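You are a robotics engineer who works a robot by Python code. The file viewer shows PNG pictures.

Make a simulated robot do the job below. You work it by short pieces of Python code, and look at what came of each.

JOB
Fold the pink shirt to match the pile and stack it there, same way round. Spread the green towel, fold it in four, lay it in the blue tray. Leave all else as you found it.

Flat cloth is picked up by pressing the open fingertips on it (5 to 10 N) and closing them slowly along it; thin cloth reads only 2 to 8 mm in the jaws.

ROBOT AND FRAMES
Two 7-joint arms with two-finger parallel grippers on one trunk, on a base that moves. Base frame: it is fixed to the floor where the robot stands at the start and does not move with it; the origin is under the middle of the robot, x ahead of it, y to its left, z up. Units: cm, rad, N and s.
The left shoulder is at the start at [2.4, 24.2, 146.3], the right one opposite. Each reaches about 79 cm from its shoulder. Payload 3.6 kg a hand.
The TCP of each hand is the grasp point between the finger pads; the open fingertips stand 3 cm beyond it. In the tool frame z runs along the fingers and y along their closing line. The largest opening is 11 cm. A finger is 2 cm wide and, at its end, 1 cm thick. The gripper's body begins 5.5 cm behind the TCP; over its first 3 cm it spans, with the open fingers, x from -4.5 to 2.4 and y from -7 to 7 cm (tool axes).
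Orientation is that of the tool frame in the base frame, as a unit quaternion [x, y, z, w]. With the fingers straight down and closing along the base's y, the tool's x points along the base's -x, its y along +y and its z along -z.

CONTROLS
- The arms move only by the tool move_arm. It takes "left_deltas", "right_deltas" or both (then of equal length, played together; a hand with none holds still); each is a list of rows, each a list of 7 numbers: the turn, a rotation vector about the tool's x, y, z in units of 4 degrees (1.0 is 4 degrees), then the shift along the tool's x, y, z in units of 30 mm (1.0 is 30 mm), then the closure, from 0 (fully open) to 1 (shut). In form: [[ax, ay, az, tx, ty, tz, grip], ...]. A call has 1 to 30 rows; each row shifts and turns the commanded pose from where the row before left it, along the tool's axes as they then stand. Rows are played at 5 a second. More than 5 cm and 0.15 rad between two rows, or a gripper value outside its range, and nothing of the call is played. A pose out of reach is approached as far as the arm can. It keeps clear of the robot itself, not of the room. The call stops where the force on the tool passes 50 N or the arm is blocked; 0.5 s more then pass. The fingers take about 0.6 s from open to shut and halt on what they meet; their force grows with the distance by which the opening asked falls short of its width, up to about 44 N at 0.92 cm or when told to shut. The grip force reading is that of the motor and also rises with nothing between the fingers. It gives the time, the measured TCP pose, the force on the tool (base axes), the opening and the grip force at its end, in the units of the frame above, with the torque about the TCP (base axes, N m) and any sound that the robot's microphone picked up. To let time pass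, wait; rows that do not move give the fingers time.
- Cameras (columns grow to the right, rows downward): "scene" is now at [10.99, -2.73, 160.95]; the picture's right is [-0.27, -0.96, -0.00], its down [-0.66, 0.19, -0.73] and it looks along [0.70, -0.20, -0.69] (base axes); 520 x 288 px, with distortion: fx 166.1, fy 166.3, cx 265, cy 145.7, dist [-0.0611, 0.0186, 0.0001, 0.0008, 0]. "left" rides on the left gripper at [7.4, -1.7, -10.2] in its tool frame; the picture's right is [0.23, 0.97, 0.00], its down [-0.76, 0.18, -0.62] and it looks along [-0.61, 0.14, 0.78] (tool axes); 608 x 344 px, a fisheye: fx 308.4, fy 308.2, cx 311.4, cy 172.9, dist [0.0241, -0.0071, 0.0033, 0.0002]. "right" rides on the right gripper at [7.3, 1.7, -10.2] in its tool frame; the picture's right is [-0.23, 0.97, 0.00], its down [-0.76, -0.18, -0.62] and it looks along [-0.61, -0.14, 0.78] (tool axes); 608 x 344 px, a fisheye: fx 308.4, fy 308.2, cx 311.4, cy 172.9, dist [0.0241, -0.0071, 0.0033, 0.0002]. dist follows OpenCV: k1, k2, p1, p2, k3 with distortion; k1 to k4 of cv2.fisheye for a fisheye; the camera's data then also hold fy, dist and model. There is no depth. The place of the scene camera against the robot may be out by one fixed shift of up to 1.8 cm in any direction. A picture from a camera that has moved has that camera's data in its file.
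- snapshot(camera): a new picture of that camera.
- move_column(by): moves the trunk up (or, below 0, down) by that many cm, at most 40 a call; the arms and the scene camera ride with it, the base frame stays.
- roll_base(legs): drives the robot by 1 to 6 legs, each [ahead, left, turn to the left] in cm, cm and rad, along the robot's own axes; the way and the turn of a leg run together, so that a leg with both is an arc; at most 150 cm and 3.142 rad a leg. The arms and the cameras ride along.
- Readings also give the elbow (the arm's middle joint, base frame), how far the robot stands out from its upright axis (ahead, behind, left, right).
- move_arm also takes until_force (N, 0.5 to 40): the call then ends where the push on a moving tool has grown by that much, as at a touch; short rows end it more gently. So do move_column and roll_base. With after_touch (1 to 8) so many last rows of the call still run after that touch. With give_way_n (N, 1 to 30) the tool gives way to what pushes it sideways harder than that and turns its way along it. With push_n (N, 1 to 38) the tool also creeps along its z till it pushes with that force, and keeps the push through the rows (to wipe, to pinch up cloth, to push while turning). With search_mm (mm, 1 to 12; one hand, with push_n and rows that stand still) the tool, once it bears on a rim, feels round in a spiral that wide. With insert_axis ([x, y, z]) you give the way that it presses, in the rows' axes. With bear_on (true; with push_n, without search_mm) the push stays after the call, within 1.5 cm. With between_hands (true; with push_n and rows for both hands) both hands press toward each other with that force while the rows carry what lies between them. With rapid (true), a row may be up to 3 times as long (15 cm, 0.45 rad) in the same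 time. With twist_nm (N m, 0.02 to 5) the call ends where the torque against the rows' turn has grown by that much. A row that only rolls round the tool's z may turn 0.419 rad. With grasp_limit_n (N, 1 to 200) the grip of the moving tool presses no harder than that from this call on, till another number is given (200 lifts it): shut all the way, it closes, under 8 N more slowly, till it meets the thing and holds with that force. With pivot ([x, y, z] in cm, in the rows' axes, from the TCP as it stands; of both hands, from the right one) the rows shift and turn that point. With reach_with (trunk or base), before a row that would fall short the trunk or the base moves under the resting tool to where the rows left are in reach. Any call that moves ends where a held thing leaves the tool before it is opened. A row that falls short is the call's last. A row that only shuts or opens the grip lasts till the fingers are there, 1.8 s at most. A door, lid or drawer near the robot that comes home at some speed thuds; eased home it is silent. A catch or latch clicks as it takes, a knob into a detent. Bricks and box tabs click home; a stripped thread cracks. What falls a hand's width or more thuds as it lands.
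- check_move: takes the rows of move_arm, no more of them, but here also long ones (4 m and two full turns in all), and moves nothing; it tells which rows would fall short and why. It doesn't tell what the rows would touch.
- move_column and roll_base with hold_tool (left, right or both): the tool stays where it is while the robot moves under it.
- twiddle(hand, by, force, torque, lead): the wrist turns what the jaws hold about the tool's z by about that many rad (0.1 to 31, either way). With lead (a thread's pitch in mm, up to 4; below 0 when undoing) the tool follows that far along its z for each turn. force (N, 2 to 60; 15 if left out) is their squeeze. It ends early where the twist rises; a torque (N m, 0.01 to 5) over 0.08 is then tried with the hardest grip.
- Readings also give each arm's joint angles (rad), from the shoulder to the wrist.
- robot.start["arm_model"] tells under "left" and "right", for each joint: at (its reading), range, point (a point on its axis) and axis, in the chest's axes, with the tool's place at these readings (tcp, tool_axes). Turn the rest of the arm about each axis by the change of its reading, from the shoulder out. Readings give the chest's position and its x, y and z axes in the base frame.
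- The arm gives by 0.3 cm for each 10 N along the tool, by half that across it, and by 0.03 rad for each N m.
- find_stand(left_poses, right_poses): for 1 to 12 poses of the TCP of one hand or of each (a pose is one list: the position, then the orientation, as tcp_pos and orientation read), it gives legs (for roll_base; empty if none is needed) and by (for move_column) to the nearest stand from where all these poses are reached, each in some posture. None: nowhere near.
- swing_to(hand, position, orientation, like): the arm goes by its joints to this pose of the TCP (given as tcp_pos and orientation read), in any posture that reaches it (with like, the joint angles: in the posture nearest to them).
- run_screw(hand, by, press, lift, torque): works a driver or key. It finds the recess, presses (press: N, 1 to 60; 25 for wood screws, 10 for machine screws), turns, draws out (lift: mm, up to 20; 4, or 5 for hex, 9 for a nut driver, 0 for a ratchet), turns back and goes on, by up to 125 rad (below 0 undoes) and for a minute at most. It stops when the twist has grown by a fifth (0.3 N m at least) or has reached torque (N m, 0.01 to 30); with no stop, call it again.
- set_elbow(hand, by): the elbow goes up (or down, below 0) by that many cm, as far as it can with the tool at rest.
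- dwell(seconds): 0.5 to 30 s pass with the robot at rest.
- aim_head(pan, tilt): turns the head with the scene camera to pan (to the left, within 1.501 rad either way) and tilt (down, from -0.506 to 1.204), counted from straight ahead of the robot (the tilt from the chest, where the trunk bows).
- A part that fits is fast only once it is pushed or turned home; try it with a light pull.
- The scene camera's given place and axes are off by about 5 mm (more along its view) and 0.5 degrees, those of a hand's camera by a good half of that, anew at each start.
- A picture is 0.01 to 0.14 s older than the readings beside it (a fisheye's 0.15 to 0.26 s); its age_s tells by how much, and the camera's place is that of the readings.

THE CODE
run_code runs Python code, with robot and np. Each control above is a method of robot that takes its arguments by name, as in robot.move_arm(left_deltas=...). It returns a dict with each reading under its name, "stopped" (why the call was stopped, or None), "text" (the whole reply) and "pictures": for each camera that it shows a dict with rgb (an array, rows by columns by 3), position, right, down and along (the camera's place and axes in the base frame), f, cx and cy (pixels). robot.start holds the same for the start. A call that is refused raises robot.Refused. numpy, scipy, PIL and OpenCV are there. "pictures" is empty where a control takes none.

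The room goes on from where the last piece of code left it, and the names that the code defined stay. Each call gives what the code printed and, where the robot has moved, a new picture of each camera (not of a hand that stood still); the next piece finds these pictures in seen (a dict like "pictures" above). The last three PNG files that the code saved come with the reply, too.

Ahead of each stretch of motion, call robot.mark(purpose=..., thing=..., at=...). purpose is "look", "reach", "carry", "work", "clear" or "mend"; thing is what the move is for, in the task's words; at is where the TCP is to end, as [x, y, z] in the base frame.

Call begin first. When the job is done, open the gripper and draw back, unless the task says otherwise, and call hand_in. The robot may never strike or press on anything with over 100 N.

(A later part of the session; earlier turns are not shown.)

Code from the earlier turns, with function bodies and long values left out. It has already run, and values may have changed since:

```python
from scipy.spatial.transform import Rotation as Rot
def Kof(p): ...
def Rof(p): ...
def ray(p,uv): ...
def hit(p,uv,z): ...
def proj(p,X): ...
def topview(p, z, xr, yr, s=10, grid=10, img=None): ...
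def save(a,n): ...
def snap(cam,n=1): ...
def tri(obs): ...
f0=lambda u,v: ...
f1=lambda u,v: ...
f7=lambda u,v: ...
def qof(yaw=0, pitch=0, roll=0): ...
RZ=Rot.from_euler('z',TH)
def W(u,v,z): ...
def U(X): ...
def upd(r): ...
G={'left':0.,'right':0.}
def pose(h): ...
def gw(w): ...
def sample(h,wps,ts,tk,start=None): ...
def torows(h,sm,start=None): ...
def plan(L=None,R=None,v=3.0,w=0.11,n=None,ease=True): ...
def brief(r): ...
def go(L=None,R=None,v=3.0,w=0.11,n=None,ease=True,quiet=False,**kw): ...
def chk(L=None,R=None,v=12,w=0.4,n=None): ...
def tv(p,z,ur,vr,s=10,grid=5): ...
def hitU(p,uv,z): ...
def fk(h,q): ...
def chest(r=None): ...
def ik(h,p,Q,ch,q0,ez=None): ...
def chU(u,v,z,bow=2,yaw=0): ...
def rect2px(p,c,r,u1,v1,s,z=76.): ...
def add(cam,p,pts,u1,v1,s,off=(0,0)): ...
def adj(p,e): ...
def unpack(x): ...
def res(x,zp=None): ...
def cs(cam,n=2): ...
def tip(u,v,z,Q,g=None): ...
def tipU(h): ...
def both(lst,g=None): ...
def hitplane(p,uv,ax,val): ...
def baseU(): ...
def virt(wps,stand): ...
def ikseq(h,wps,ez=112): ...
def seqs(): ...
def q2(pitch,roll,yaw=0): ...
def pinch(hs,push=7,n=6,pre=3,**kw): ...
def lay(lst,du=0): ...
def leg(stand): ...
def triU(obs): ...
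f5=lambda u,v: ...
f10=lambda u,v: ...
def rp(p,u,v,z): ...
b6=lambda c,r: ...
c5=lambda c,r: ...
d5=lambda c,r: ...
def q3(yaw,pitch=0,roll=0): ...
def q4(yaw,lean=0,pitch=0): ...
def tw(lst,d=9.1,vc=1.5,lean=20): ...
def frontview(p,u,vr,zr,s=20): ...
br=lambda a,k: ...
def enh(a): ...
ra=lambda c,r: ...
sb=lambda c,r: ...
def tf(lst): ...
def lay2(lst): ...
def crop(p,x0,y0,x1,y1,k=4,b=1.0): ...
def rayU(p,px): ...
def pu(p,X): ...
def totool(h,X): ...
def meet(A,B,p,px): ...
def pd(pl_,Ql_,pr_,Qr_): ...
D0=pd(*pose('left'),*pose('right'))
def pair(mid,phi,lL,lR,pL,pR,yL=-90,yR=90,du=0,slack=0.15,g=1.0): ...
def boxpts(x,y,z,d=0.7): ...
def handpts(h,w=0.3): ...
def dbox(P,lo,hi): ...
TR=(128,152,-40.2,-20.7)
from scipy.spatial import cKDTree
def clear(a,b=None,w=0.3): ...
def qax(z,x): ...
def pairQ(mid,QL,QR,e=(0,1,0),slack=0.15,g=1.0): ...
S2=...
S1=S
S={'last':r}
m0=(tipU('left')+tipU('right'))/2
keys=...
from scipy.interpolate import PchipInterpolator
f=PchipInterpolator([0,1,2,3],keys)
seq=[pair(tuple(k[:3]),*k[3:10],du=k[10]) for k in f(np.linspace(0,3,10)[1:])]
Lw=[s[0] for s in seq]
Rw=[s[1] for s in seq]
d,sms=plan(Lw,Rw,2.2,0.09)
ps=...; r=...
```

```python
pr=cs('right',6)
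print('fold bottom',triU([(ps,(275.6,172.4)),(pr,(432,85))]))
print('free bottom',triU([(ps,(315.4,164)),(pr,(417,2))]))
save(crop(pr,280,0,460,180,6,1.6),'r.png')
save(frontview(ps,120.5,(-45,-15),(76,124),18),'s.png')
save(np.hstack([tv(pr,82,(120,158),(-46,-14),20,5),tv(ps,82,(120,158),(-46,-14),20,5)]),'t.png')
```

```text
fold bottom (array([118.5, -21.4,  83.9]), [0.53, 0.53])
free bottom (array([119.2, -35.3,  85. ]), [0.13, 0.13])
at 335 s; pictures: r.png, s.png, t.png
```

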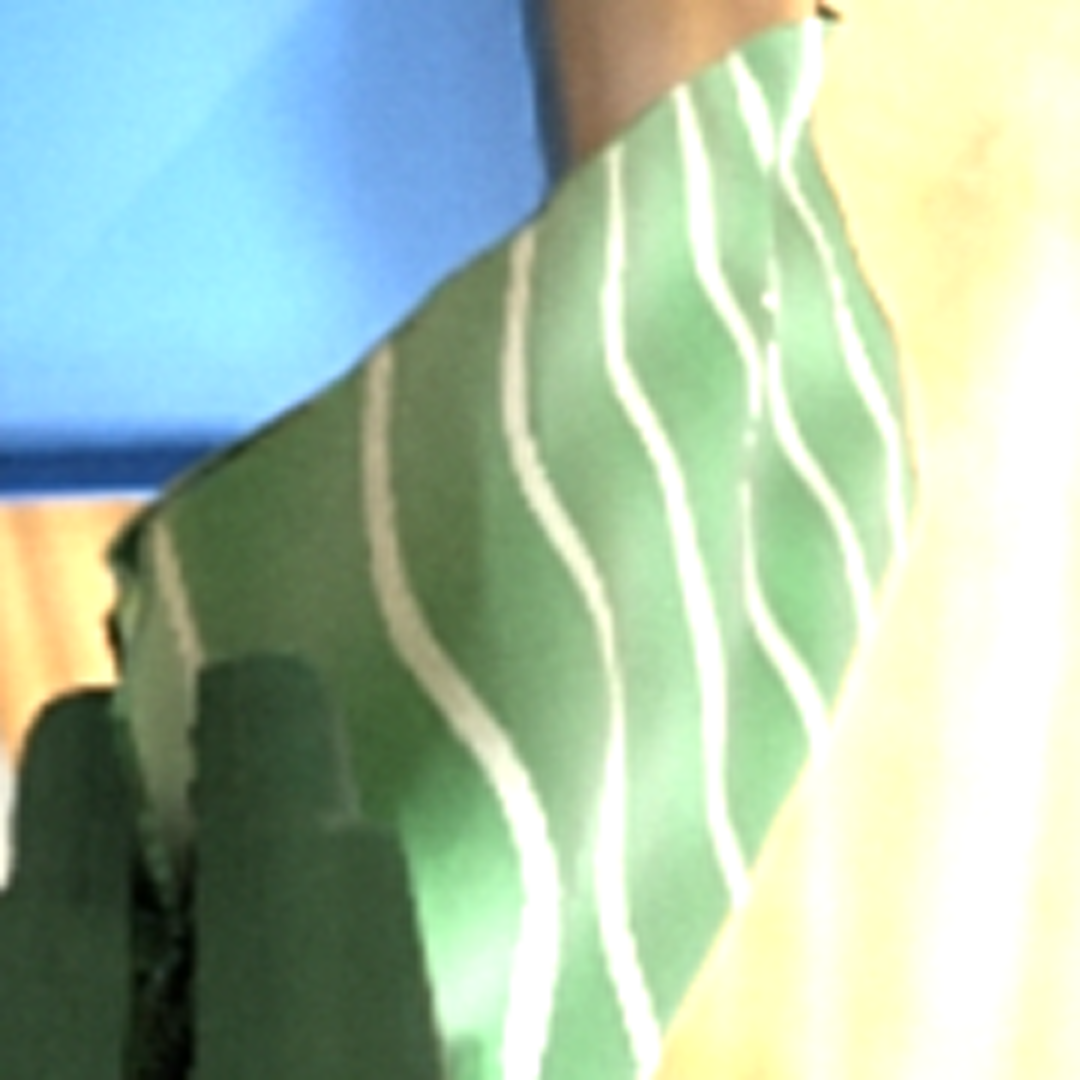

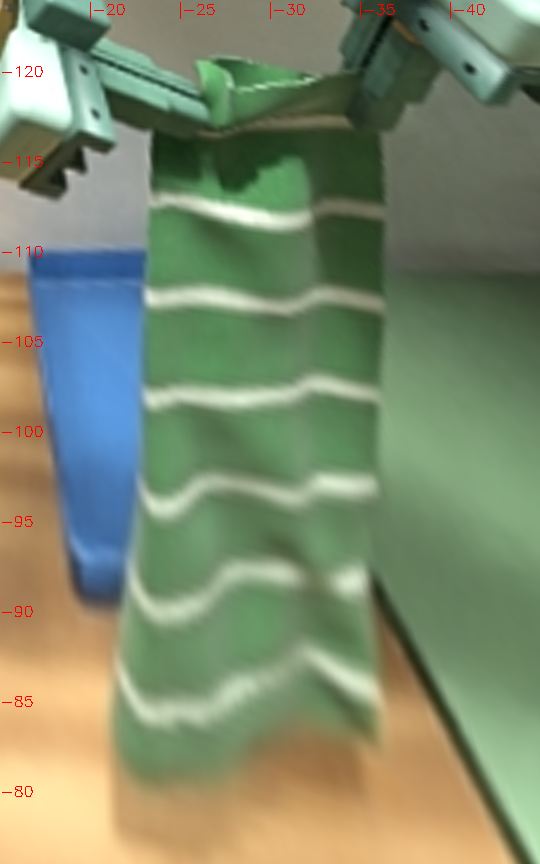

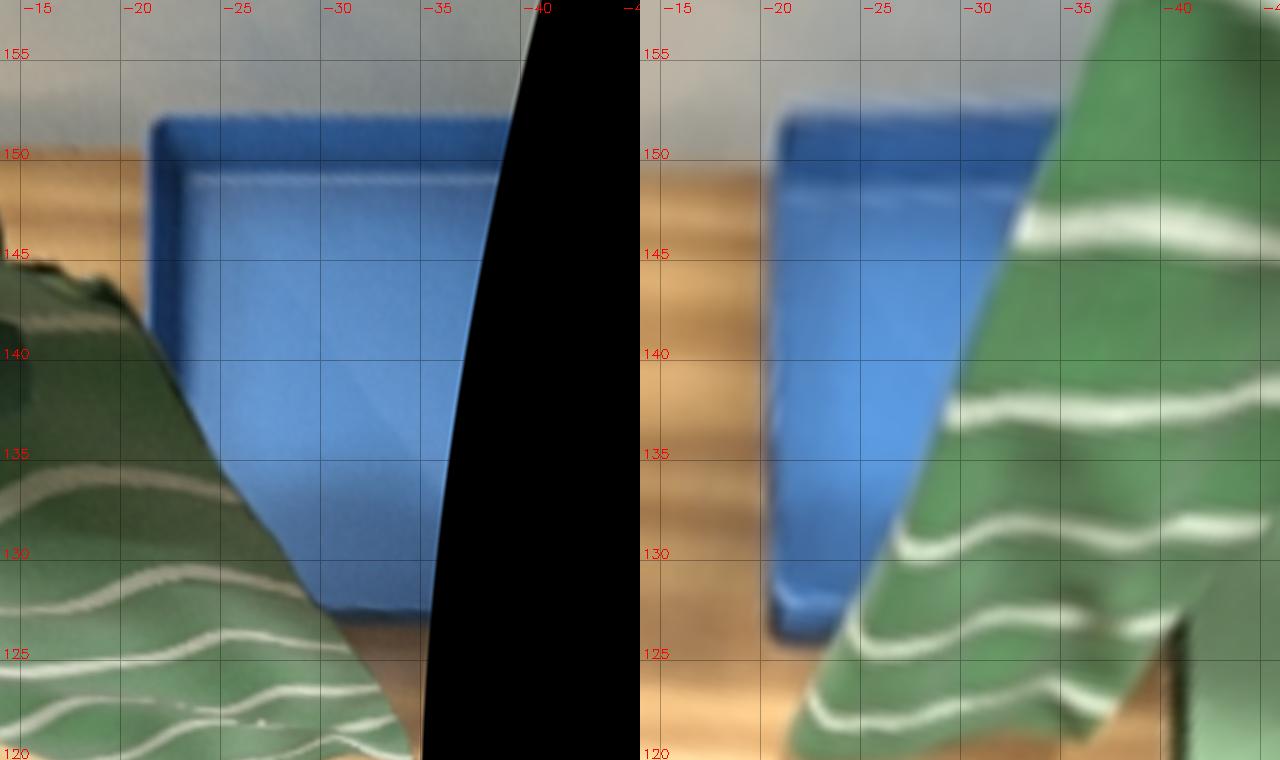

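```python
ks=[((128,-31.6,117.8),62,30),((131.6,-32.0,116.3),62,34),((132.8,-32.0,112.3),62,36),((136.5,-31.9,109.2),61,39),((148.3,-31.5,96.4),57,48)]
seq=[pair(m,0,l,0,p,p,slack=0.2) for m,l,p in ks]
Lw=[s[0] for s in seq];Rw=[s[1] for s in seq]
print(clear(Lw[-1],Rw[-1]))
if 'every row' in chk(Lw,Rw):
    robot.mark(purpose='carry',thing='green towel',at=[float(x) for x in Rw[-1][0]])
    r=go(Lw,Rw,v=1.35,w=0.09)
    ps=cs('scene',5);pl=cs('left',3);pr=cs('right',3)
    save(crop(ps,230,70,370,190,7),'s.png');save(br(pr['rgb'],1.5),'r.png')
    save(np.hstack([tv(pr,78.8,(122,156),(-46,-14),20,5),tv(ps,78.8,(122,156),(-46,-14),20,5)]),'t.png')
```

```text
{'left': {'table': (14.4), 'wall': (2.0), 'rim': (11.2)}, 'right': {'table': (17.5), 'wall': (3.9), 'rim': (13.8)}, 'hands': (8.0)}
every row is in reach
t 341.8 stop None
 left uvz [147.16 -24.33  97.58] F [ 1.9 -1.9  0.1] w 0.22 g 28.9 elbow [113.   4. 108.] q [ 1.09 -0.1  -0.37  0.6   1.49 -0.86 -1.84]
 right uvz [146.04 -36.22  98.28] F [ 0.4  0.4 -0.1] w 0.29 g 27.8 elbow [105. -48. 113.] q [ 1.33  0.35 -1.3   1.09  0.96 -0.98 -0.59]
 base [76.15, -16.14, -0.264] chest [ 81.2 -10.7 122.8] out [76.0, 32.0, 30.0, 40.0]
 left joints allow a turn about the tool's z of: [1.047, -4.887] | right joints allow a turn about the tool's z of: [4.538, -2.967]
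  err left [ 0.07 -0.09  0.09] 0.3
  err right [-0.03  0.03 -0.13] 0.3
at 342 s; pictures: scene, right, left, s.png, r.png, t.png
```

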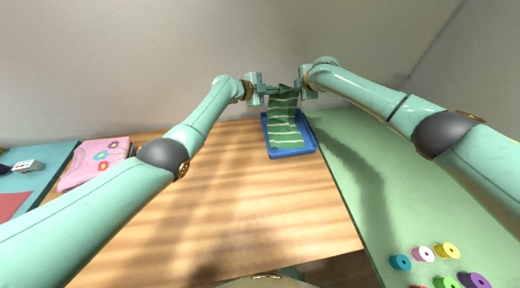

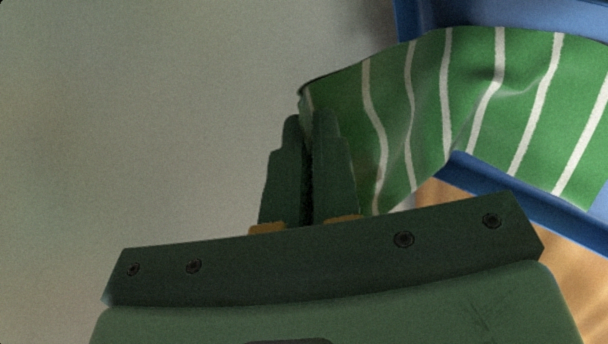

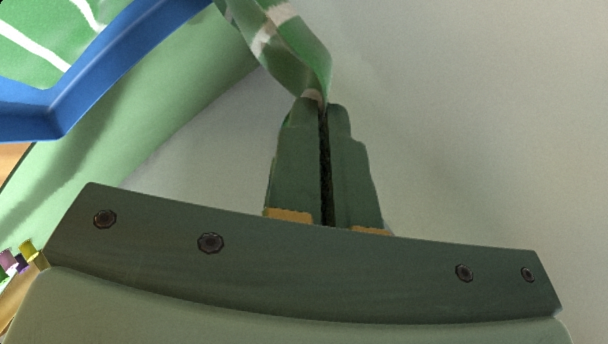

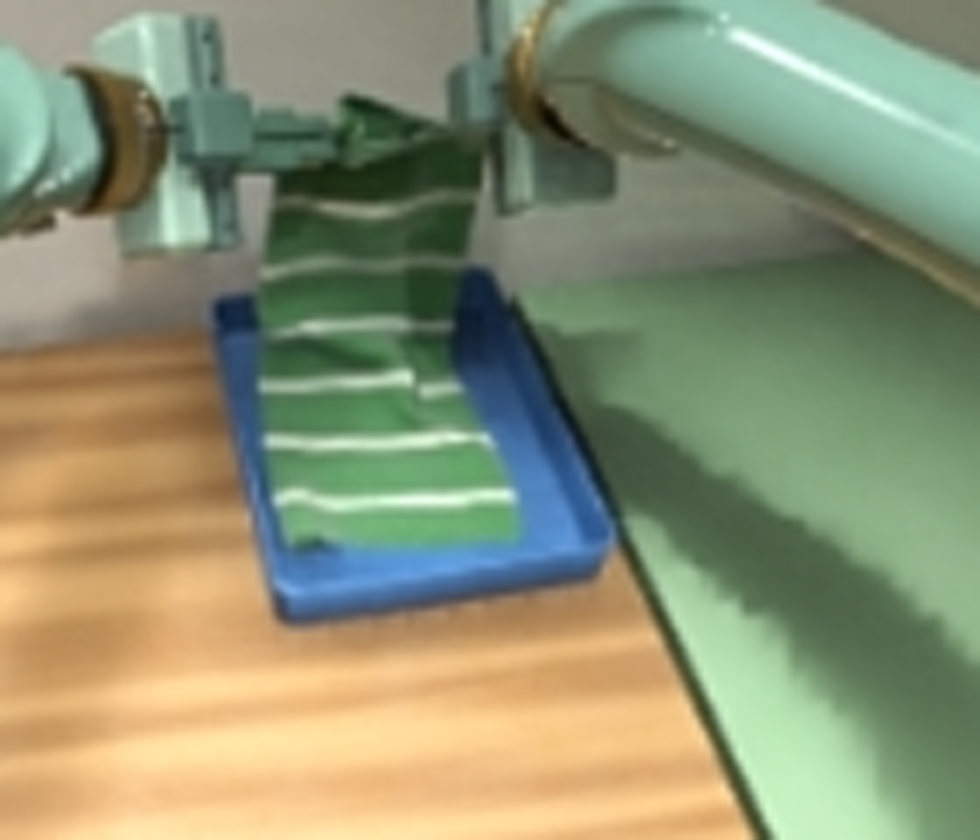

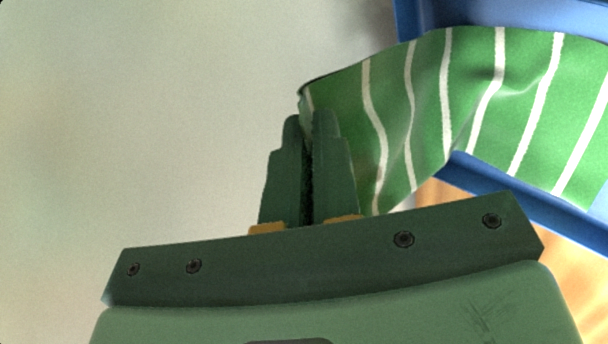

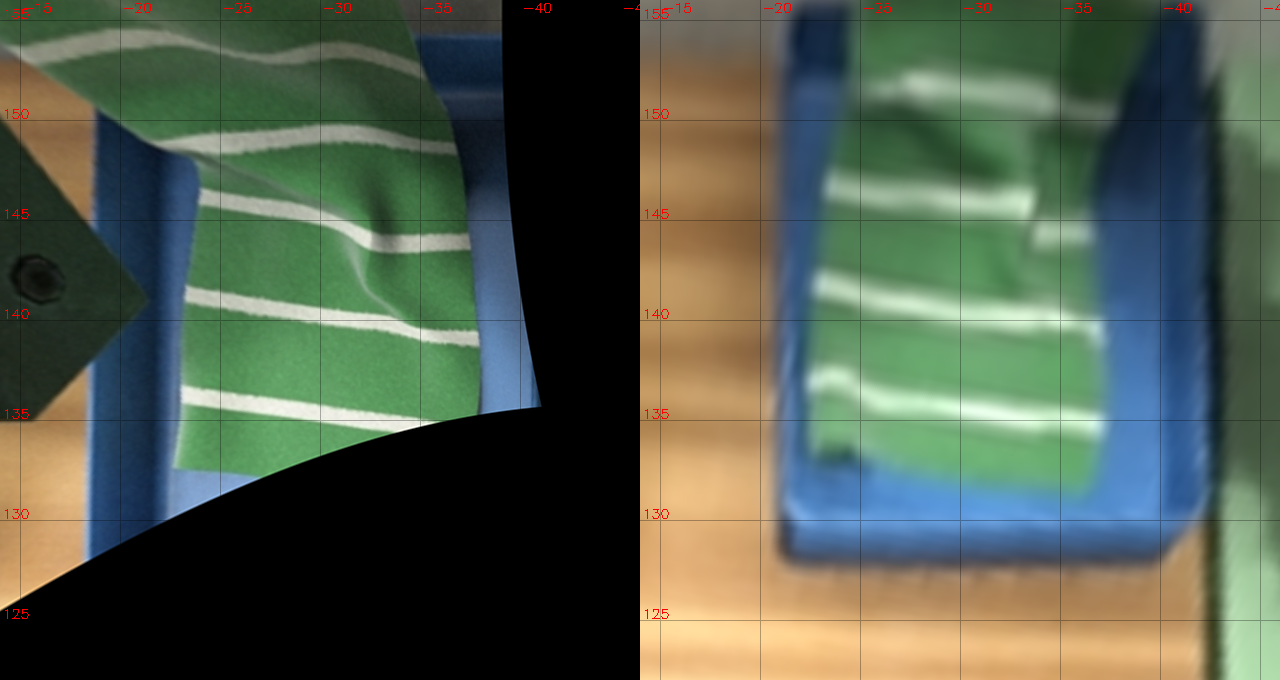

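```python
TR=(127.7,152.2,-40.3,-20.8)
QLf=qax((0.16,-0.47,-0.87),(1,0.0,0));QRf=q4(86,0,38)
def slq(A,B,t): return A*Rot.from_rotvec((A.inv()*B).as_rotvec()*t)
QL0=pose('left')[1];QR0=pose('right')[1]
ks=[((148.6,-31.4,94.2),0.0,0.0,0.03),((147.4,-31.1,91.6),0.1,0.1,0.06),((144.5,-30.7,88.8),0.35,0.3,0.09),((141,-30.2,85.7),0.68,0.6,0.12),((137.3,-29.8,82.6),0.93,0.9,0.15),((134.4,-29.6,80.5),1,1,0.15)]
seq=[pairQ(m,slq(QL0,QLf,a),slq(QR0,QRf,b),(e,1,0),slack=0.15) for m,a,b,e in ks]
for a,b,D in seq: print(round(D,1),U(a[0]+a[1].apply([0,0,3])).round(1),U(b[0]+b[1].apply([0,0,3])).round(1),clear(a,b))
print(clear(*seq[-1][:2],w=1.8))
Lw=[s[0] for s in seq];Rw=[s[1] for s in seq]
chk(Lw,Rw)
d,sms=plan(Lw,Rw,1.3,0.09)
print(len(sms['left']),[round(float((pd(a[0],a[1],b[0],b[1])-D0).max()),2) for a,b in zip(sms['left'],sms['right'])])
print([eval(clear(a,None))['left']['wall'] for a in sms['left']])
```

```text
9.5 [148.7 -26.7  94.2] [148.5 -36.1  94.2] {'left': {'table': (12.2), 'wall': (1.5), 'rim': (9.1)}, 'right': {'table': (15.3), 'wall': (3.8), 'rim': (11.6)}, 'hands': (8.0)}
9.4 [147.7 -26.4  91.6] [147.1 -35.8  91.6] {'left': {'table': (10.6), 'wall': (2.3), 'rim': (7.5)}, 'right': {'table': (12.8), 'wall': (5.1), 'rim': (9.3)}, 'hands': (7.7)}
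9.4 [144.9 -26.   88.8] [144.1 -35.4  88.8] {'left': {'table': (9.4), 'wall': (3.0), 'rim': (6.4)}, 'right': {'table': (10.0), 'wall': (8.1), 'rim': (6.9)}, 'hands': (6.8)}
9.5 [141.6 -25.5  85.7] [140.4 -34.9  85.7] {'left': {'table': (6.9), 'wall': (4.3), 'rim': (4.0)}, 'right': {'table': (6.9), 'wall': (11.7), 'rim': (4.9)}, 'hands': (4.5)}
9.6 [138.  -25.   82.6] [136.6 -34.6  82.6] {'left': {'table': (3.9), 'wall': (7.4), 'rim': (1.7)}, 'right': {'table': (3.8), 'wall': (15.5), 'rim': (3.4)}, 'hands': (3.1)}
9.7 [135.1 -24.8  80.5] [133.7 -34.4  80.5] {'left': {'table': (1.8), 'wall': (10.3), 'rim': (0.5)}, 'right': {'table': (1.8), 'wall': (18.4), 'rim': (1.5)}, 'hands': (2.8)}
{'left': {'table': (1.5), 'wall': (10.3), 'rim': (0.0)}, 'right': {'table': (1.3), 'wall': (17.8), 'rim': (0.7)}, 'hands': (2.8)}
every row is in reach
21 [-0.32, -0.23, -0.15, -0.16, -0.19, -0.2, -0.19, -0.19, -0.19, -0.19, -0.2, -0.2, -0.2, -0.2, -0.2, -0.2, -0.19, -0.19, -0.18, -0.16, -0.15]
[1.7, 1.5, 1.5, 1.8, 2.2, 2.6, 2.7, 2.9, 3.1, 3.2, 3.5, 3.8, 4.2, 4.7, 5.5, 6.3, 7.2, 8.1, 9.2, 9.9, 10.3]
at 342 s; pictures: scene
```

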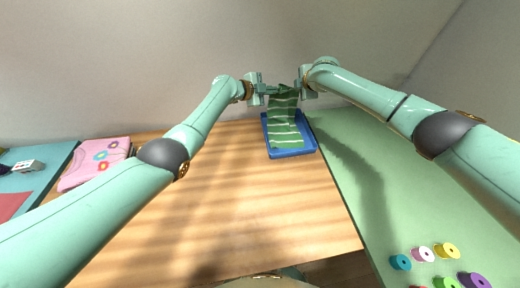

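```python
robot.mark(purpose='work',thing='green towel',at=[float(x) for x in Rw[-1][0]])
r=go(Lw[:5],Rw[:5],v=1.3,w=0.09)
ps=cs('scene',5);pl=cs('left',3);pr=cs('right',3)
save(crop(ps,230,70,370,190,7),'s.png');save(np.vstack([br(pl['rgb'],1.4),br(pr['rgb'],1.5)]),'r.png')
save(np.hstack([tv(pr,79.2,(122,156),(-44,-16),18,5),tv(pl,79.2,(122,156),(-44,-16),18,5),tv(ps,79.2,(122,156),(-44,-16),18,5)]),'t.png')
```

```text
t 346.7 stop None
 left uvz [137.62 -23.5   85.14] F [ 1.  -1.1  0.7] w 0.22 g 29.8 elbow [110.   2. 104.] q [ 0.96 -0.19 -0.4   0.72  0.94 -1.34 -2.16]
 right uvz [134.72 -34.58  84.96] F [ 0.7  1.  -0.7] w 0.29 g 27.9 elbow [100. -51. 106.] q [ 1.05  0.49 -1.33  1.4   0.8  -1.09 -0.28]
 base [76.15, -16.14, -0.264] chest [ 81.2 -10.6 122.8] out [68.0, 32.0, 30.0, 44.0]
 left joints allow a turn about the tool's z of: [0.873, -5.236] | right joints allow a turn about the tool's z of: [4.189, -3.491]
  err left [ 0.08 -0.01  0.01] 0.3
  err right [ 0.02 -0.01  0.03] 0.3
at 347 s; pictures: scene, right, left, s.png, r.png, t.png
```

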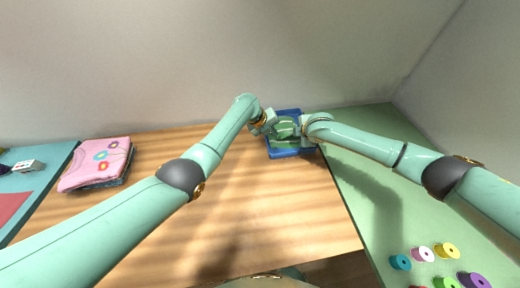

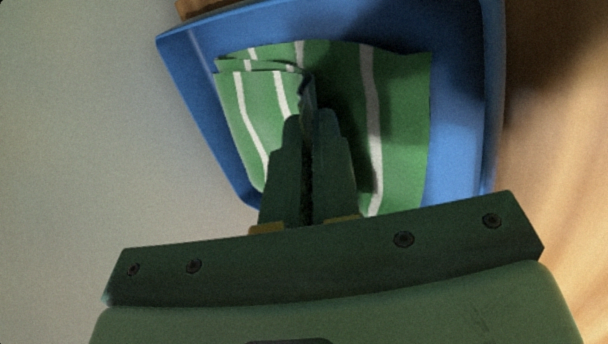

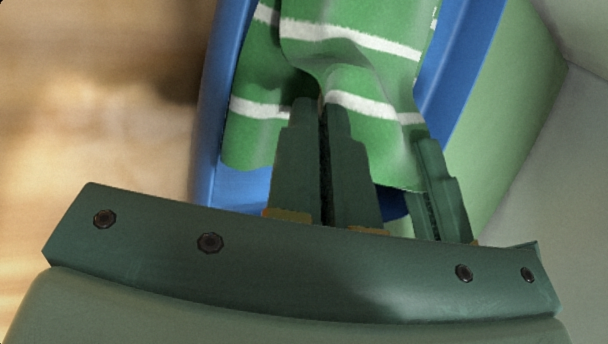

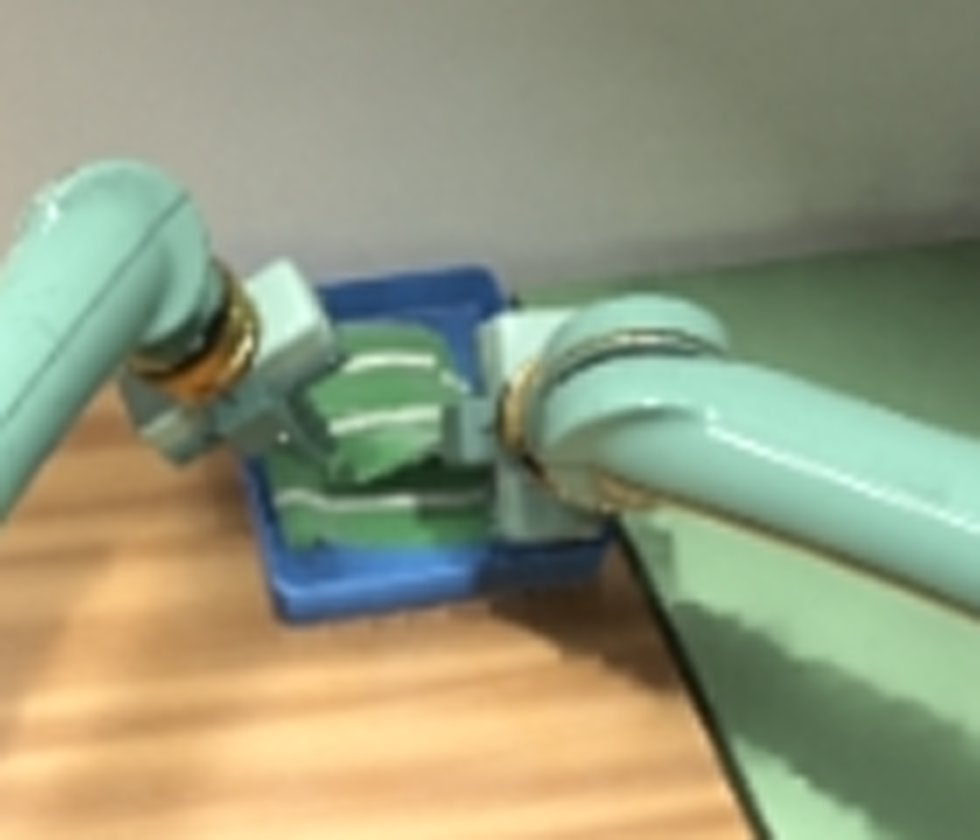

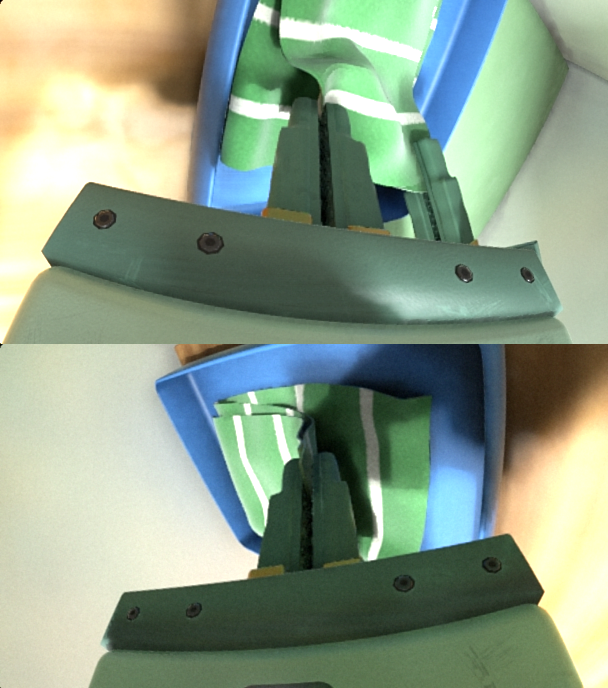

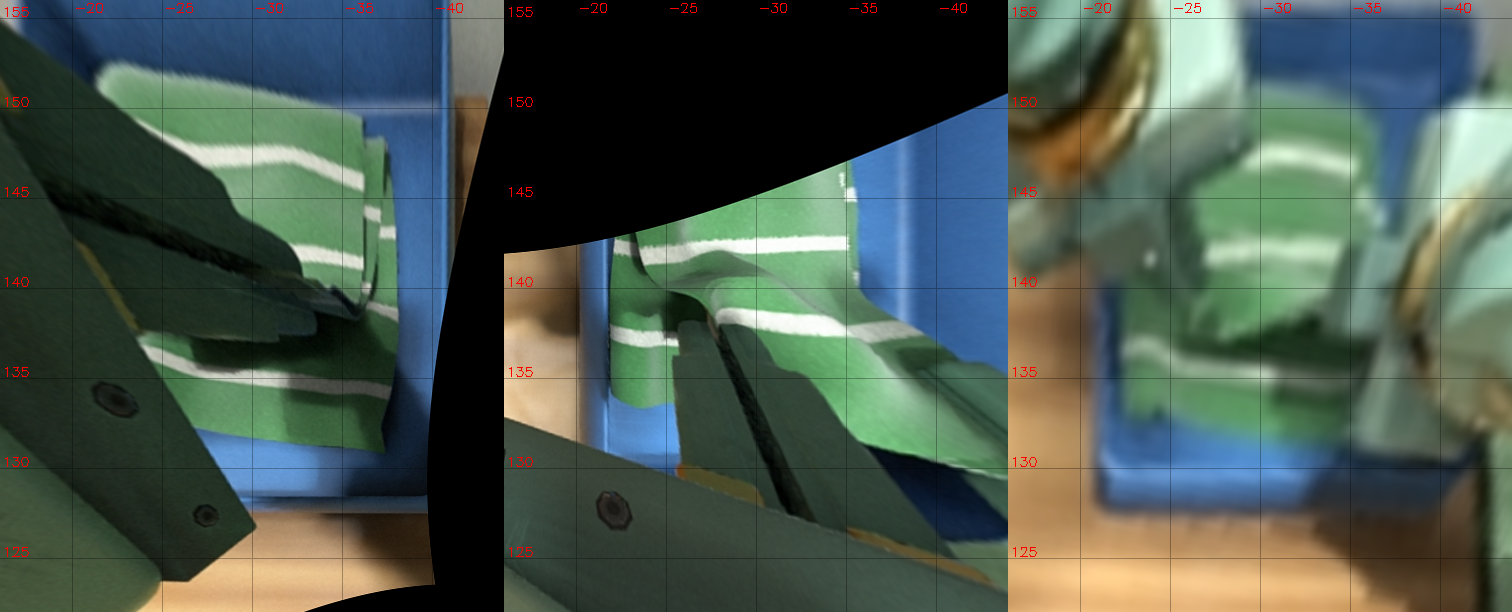

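```python
QLf=qax((0.18,-0.40,-0.90),(1,0.0,0));QRf=q4(86,0,38)
a,b,D=pairQ((134.55,-29.85,80.4),QLf,QRf,(0.17,1,0),slack=0.1)
print(round(D,1),U(a[0]+a[1].apply([0,0,3])).round(1),U(b[0]+b[1].apply([0,0,3])).round(1),clear(a,b),clear(a,b,w=1.6))
if 'every row' in chk([a],[b]):
    r=go([a],[b],v=0.9,w=0.05)
    ps=cs('scene',5);pl=cs('left',3);pr=cs('right',3)
    save(np.vstack([br(pl['rgb'],1.4),br(pr['rgb'],1.5)]),'r.png')
    save(np.hstack([tv(pr,79.2,(122,156),(-44,-16),18,5),tv(pl,79.2,(122,156),(-44,-16),18,5),tv(ps,79.2,(122,156),(-44,-16),18,5)]),'t.png')
```

```text
9.7 [135.4 -25.   80.4] [133.7 -34.7  80.4] {'left': {'table': (1.8), 'wall': (10.3), 'rim': (0.9)}, 'right': {'table': (1.7), 'wall': (18.3), 'rim': (1.5)}, 'hands': (2.0)} {'left': {'table': (1.5), 'wall': (10.3), 'rim': (0.3)}, 'right': {'table': (1.3), 'wall': (17.8), 'rim': (0.8)}, 'hands': (2.0)}
every row is in reach
t 348.1 stop None
 left uvz [134.83 -23.82  83.1 ] F [ 0.8 -1.   0.8] w 0.22 g 28.5 elbow [108.   2. 102.] q [ 0.87 -0.2  -0.49  0.83  0.82 -1.4  -2.07]
 right uvz [131.87 -34.76  82.73] F [ 0.9  1.  -0.6] w 0.29 g 27.7 elbow [ 98. -52. 105.] q [ 0.99  0.54 -1.36  1.48  0.72 -1.08 -0.2 ]
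 base [76.15, -16.14, -0.264] chest [ 81.2 -10.7 122.8] out [66.0, 32.0, 30.0, 45.0]
 left joints allow a turn about the tool's z of: [1.047, -1.92] | right joints allow a turn about the tool's z of: [4.014, -3.665]
  err left [0.01 0.03 0.  ] 0.3
  err right [-0.02 -0.1  -0.03] 0.5
at 348 s; pictures: scene, right, left, r.png, t.png
```

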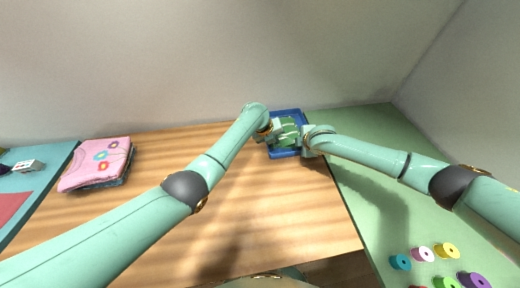

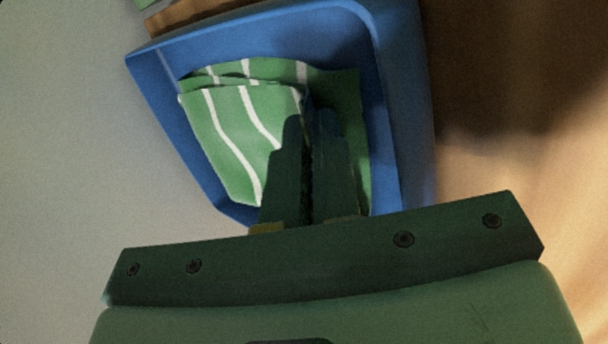

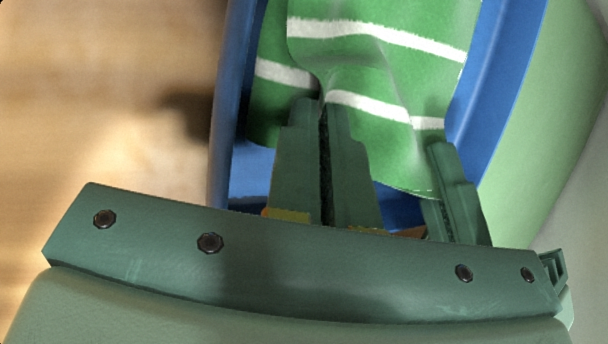

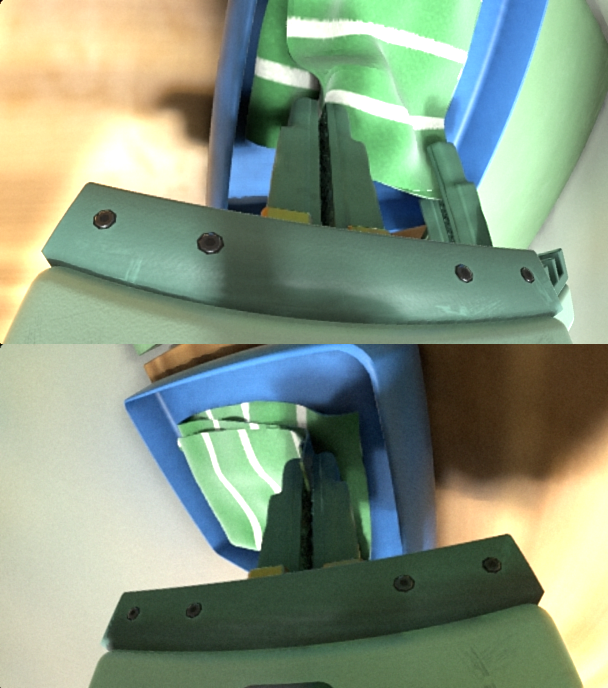

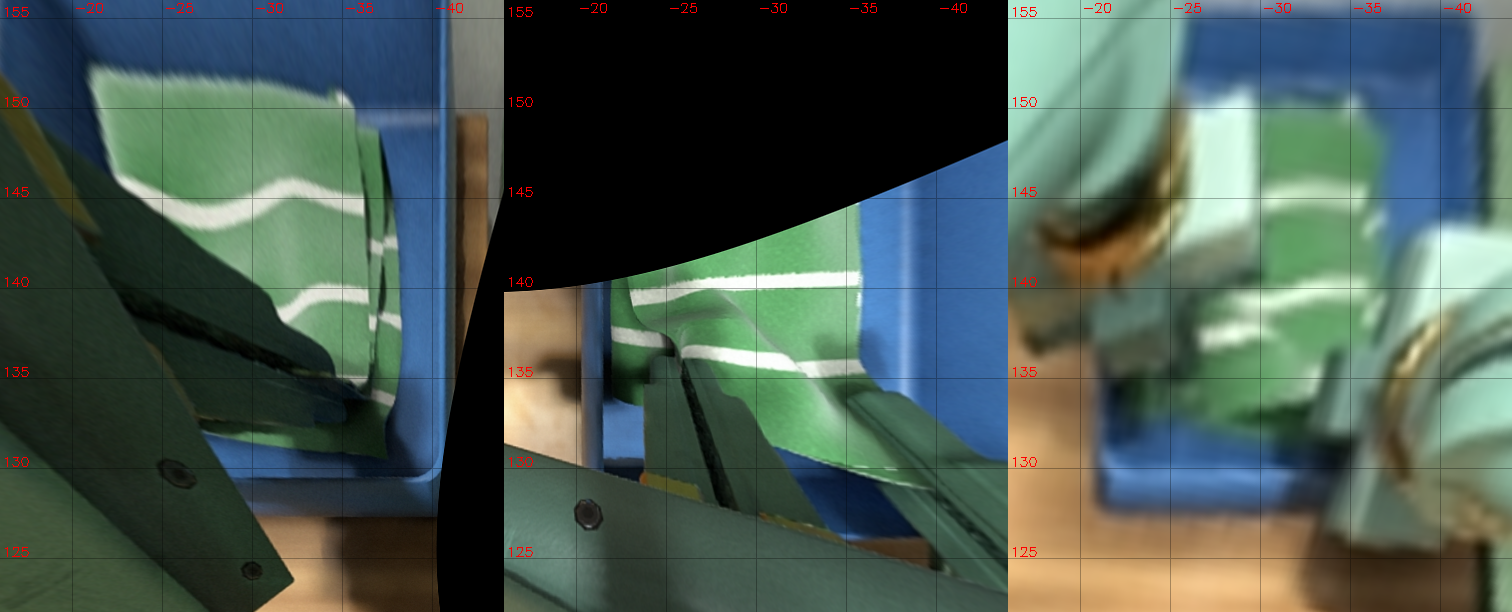

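```python
tl=tipU('left');tr=tipU('right')
robot.mark(purpose='clear',thing='green towel',at=[float(x) for x in tip(125,-37,92,QRf)[0]])
r=upd(robot.move_arm(left_deltas=[[0,0,0,0,0,-0.03,gw(1.5)]]*2,right_deltas=[[0,0,0,0,0,-0.02,gw(1.7)]]*2));G['left']=gw(1.5);G['right']=gw(1.7);brief(r)
Lw=[tip(*(tl+[-0.4,0.7,2.2]),QLf,gw(1.7)),tip(*(tl+[-0.9,1.5,4.6]),QLf,gw(2.2)),tip(*(tl+[-2,4,11]),QLf,gw(4))]
Rw=[tip(*(tr+[-1.6,0,1.6]),QRf,gw(1.9)),tip(*(tr+[-3.4,-0.3,3.8]),QRf,gw(2.2)),tip(*(tr+[-5,-2,11]),q4(86,0,32),gw(4))]
for a,b,w in zip(Lw,Rw,(1.9,2.2,4)): print(clear(a,b,w))
r=go(Lw,Rw,v=1.3,w=0.06)
ps=cs('scene',5);pl=cs('left',3);pr=cs('right',3)
save(np.vstack([br(pl['rgb'],1.3),br(pr['rgb'],1.5)]),'r.png')
save(np.hstack([tv(pr,79.2,(122,156),(-44,-16),18,5),tv(pl,79.2,(122,156),(-44,-16),18,5),tv(ps,79.2,(122,156),(-44,-16),18,5)]),'t.png')
```

```text
t 349.3 stop None
 left uvz [134.77 -23.7   83.23] F [ 1.1 -0.8  0.2] w 1.51 g 0.0 elbow [108.   2. 102.] q [ 0.87 -0.19 -0.49  0.85  0.83 -1.42 -2.07]
 right uvz [131.75 -34.73  82.83] F [ 0.3  0.6 -0.3] w 1.67 g 0.0 elbow [ 98. -52. 105.] q [ 0.99  0.54 -1.36  1.49  0.72 -1.09 -0.2 ]
 base [76.15, -16.14, -0.264] chest [ 81.2 -10.7 122.8] out [66.0, 32.0, 30.0, 45.0]
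 left joints allow a turn about the tool's z of: [1.047, -1.92] | right joints allow a turn about the tool's z of: [4.014, -3.665]
{'left': {'table': (3.7), 'wall': (10.7), 'rim': (1.0)}, 'right': {'table': (2.7), 'wall': (19.3), 'rim': (0.4)}, 'hands': (2.9)}
{'left': {'table': (6.0), 'wall': (11.2), 'rim': (2.0)}, 'right': {'table': (4.8), 'wall': (21.0), 'rim': (1.0)}, 'hands': (4.0)}
{'left': {'table': (12.0), 'wall': (12.3), 'rim': (8.4)}, 'right': {'table': (11.8), 'wall': (21.7), 'rim': (7.9)}, 'hands': (8.2)}
t 352.2 stop None
 left uvz [132.81 -19.86  94.14] F [ 1.1 -0.7  0.2] w 3.92 g 0.1 elbow [107.   3. 100.] q [ 0.79 -0.16 -0.37  1.37  1.02 -2.02 -1.74]
 right uvz [127.18 -36.75  93.93] F [-0.   0.4 -0.2] w 4.00 g 0.1 elbow [ 97. -57. 110.] q [ 1.14  0.74 -1.28  1.87  1.16 -1.49 -0.12]
 base [76.15, -16.14, -0.264] chest [ 81.1 -10.6 122.9] out [63.0, 32.0, 30.0, 50.0]
 left joints allow a turn about the tool's z of: [1.396, -0.873] | right joints allow a turn about the tool's z of: [4.014, -3.316]
  err left [-0.03 -0.03  0.03] 0.3
  err right [0.03 0.01 0.  ] 0.3
at 352 s; pictures: scene, right, left, r.png, t.png
```

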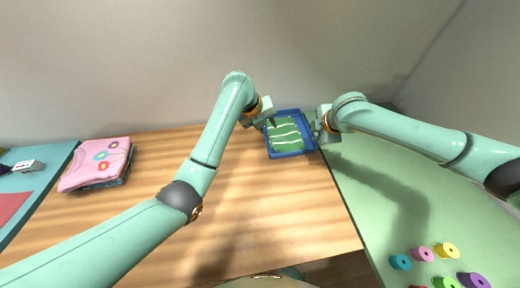

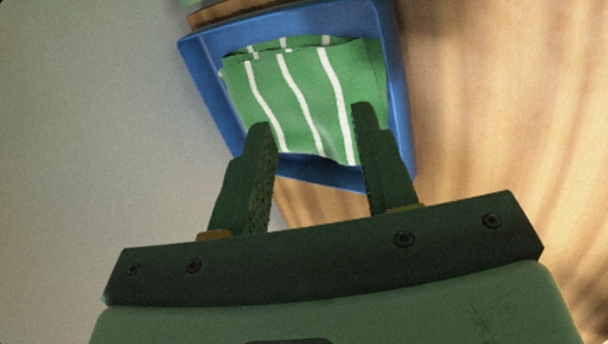

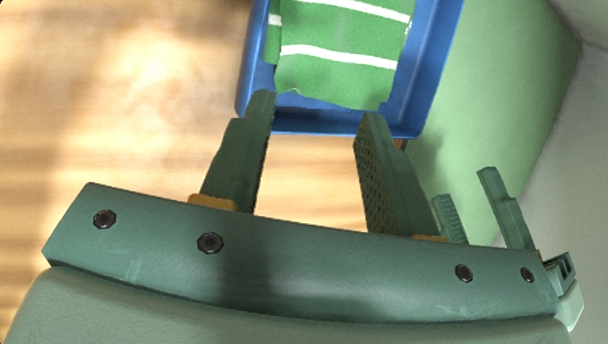

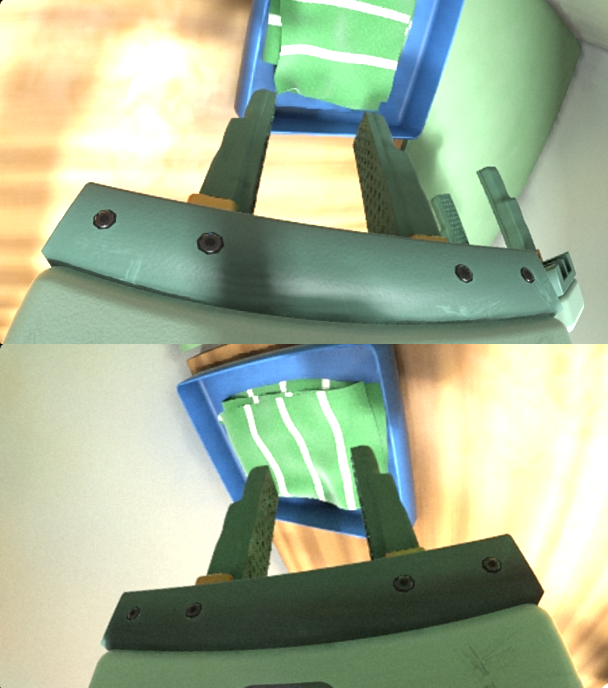

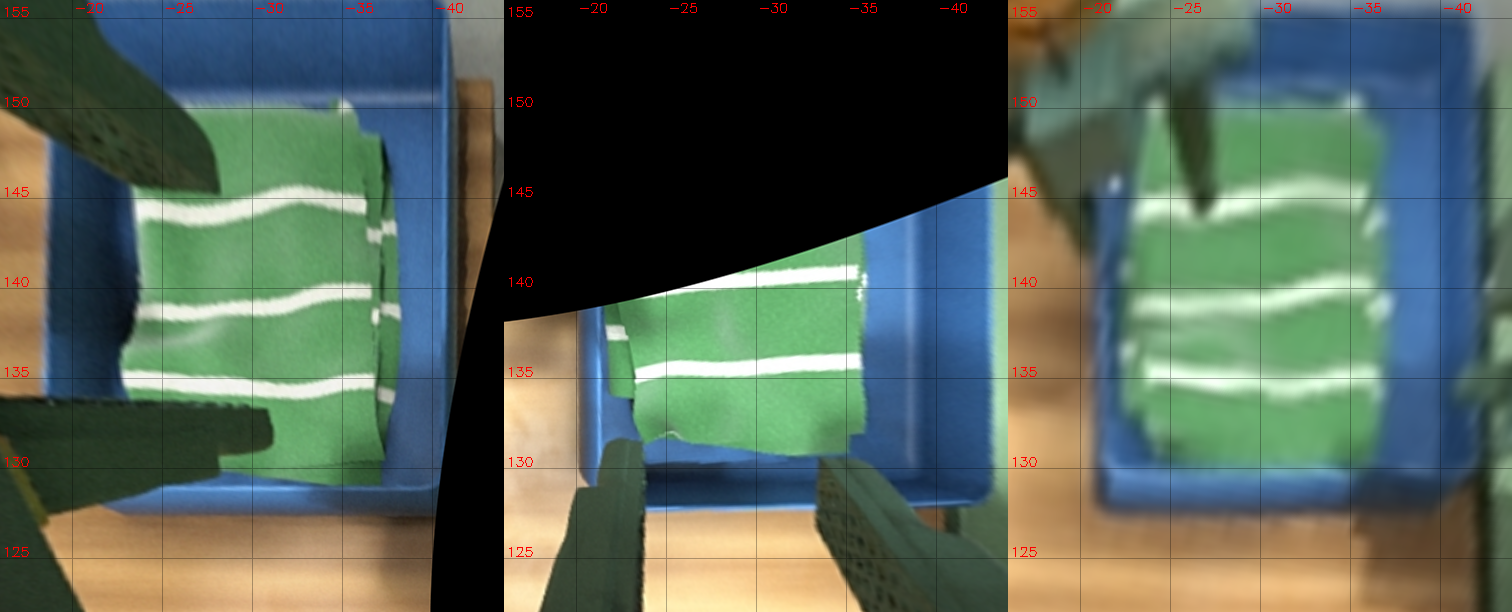

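```python
pr=cs('right',6);pl=cs('left',5)
save(crop(pr,165,0,430,210,4,1.4),'r.png');save(crop(pl,225,0,475,150,4,1.2),'l.png')
print('top right corner',triU([(pr,(363,38)),(pl,(390,98))]))
print('inner right corner',triU([(pr,(381,39)),(pl,(378,110))]))
print('top stripe1 right',triU([(pr,(321,48)),(pl,(396,66))]),'left',triU([(pr,(352,165)),(pl,(281,52))]))
```

```text
top right corner (array([131.7, -37.1,  77.9]), [0.6, 0.6])
inner right corner (array([130.1, -36.6,  77.3]), [0.39, 0.39])
top stripe1 right (array([135.6, -36.4,  78.3]), [0.25, 0.25]) left (array([134.9, -23.2,  79.5]), [0.14, 0.14])
at 352 s; pictures: r.png, l.png
```

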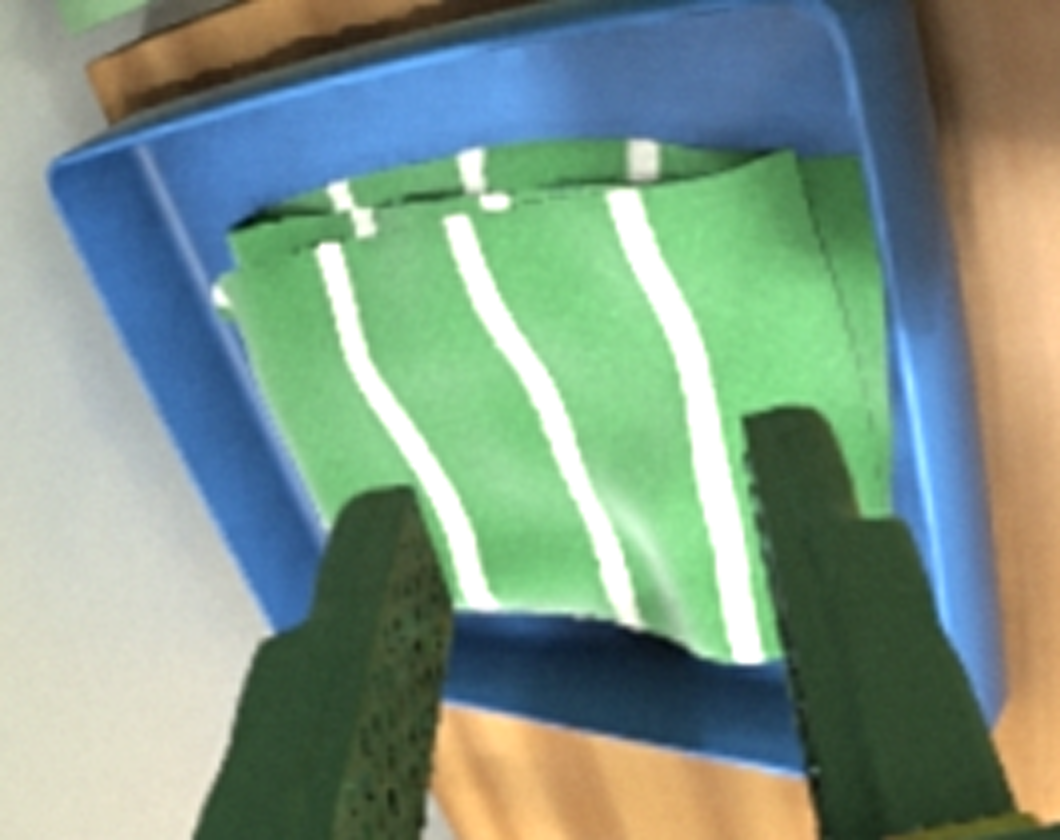

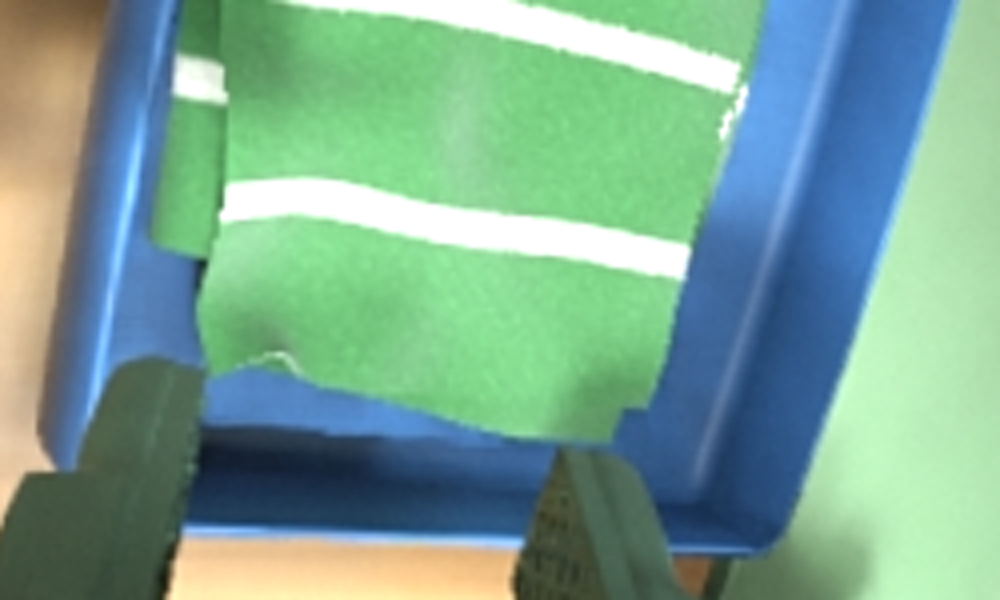

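```python
Lw=[tip(125,-10,100,slq(QLf,q4(-90,15,30),0.45),gw(7.5)),tip(112,6,105,q4(-90,15,30),0.0)]
Rw=[tip(119,-38,99,q4(86,0,30),gw(7.5)),tip(108,-40,104,q4(84,5,28),0.0)]
if 'every row' in chk(Lw,Rw):
    robot.mark(purpose='clear',thing='green towel',at=[float(x) for x in Rw[-1][0]])
    r=go(Lw,Rw,v=2.8,w=0.12)
    ps=cs('scene',8)
    save(crop(ps,0,90,520,288,3),'s.png')
    save(np.hstack([tv(ps,85,(118,156),(24,64),16,5),tv(ps,79.2,(118,156),(-48,-12),16,5)]),'t.png')
```

```text
left hand would fall short: row 3, 4 (row 3: joint 4 at its end (1 is at the shoulder); short by 1.8 cm and 0.07 rad; the last pose is in reach with the trunk moved by 20.0 cm; with reach_with the robot looks for a place from which the rows are in reach)
right hand would fall short: row 4 (row 4: joint 4 at its end (1 is at the shoulder); short by 5.5 cm and 0.052 rad; the last pose is in reach with the trunk moved by 10.0 cm; with reach_with the robot looks for a place from which the rows are in reach)
at 352 s; pictures: scene
```

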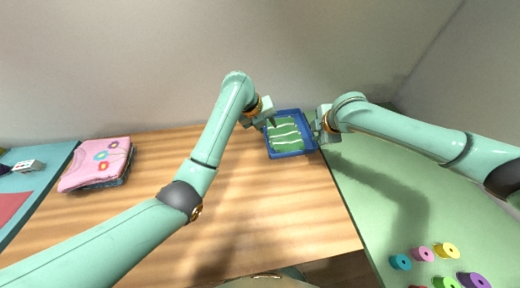

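```python
Lw=[tip(127,-11,99,slq(QLf,q4(-90,12,20),0.45),gw(7.5)),tip(119,2,103,q4(-90,12,20),0.0)]
Rw=[tip(121,-38,98,q4(86,0,26),gw(7.5)),tip(114,-40,102,q4(84,3,18),0.0)]
if 'every row' in chk(Lw,Rw):
    robot.mark(purpose='clear',thing='green towel',at=[float(x) for x in Rw[-1][0]])
    r=go(Lw,Rw,v=2.8,w=0.12)
    ps=cs('scene',8)
    save(crop(ps,0,90,520,288,3),'s.png')
    save(np.hstack([tv(ps,85,(118,156),(24,64),16,5),tv(ps,79.2,(118,156),(-48,-12),16,5)]),'t.png')
```

```text
every row is in reach
t 355.7 stop None
 left uvz [118.11   2.72 105.73] F [ 0.5 -0.7  0.2] w 10.82 g 0.0 elbow [108.  32. 109.] q [ 0.92  0.85 -0.67  2.48  1.99 -2.35  0.68]
 right uvz [113.1  -40.04 104.92] F [ 0.3  0.3 -0.4] w 10.78 g 0.2 elbow [ 90. -64. 119.] q [ 1.39  1.1  -1.22  2.34  1.86 -1.83  0.12]
 base [76.15, -16.14, -0.264] chest [ 81.2 -10.7 122.8] out [48.0, 32.0, 54.0, 58.0]
 left joints allow a turn about the tool's z of: [3.84, -2.443] | right joints allow a turn about the tool's z of: [2.967, -3.142]
  err left [ 0.12  0.1  -0.03] 0.2
  err right [0.04 0.12 0.08] 0.0
at 356 s; pictures: scene, right, left, s.png, t.png
```

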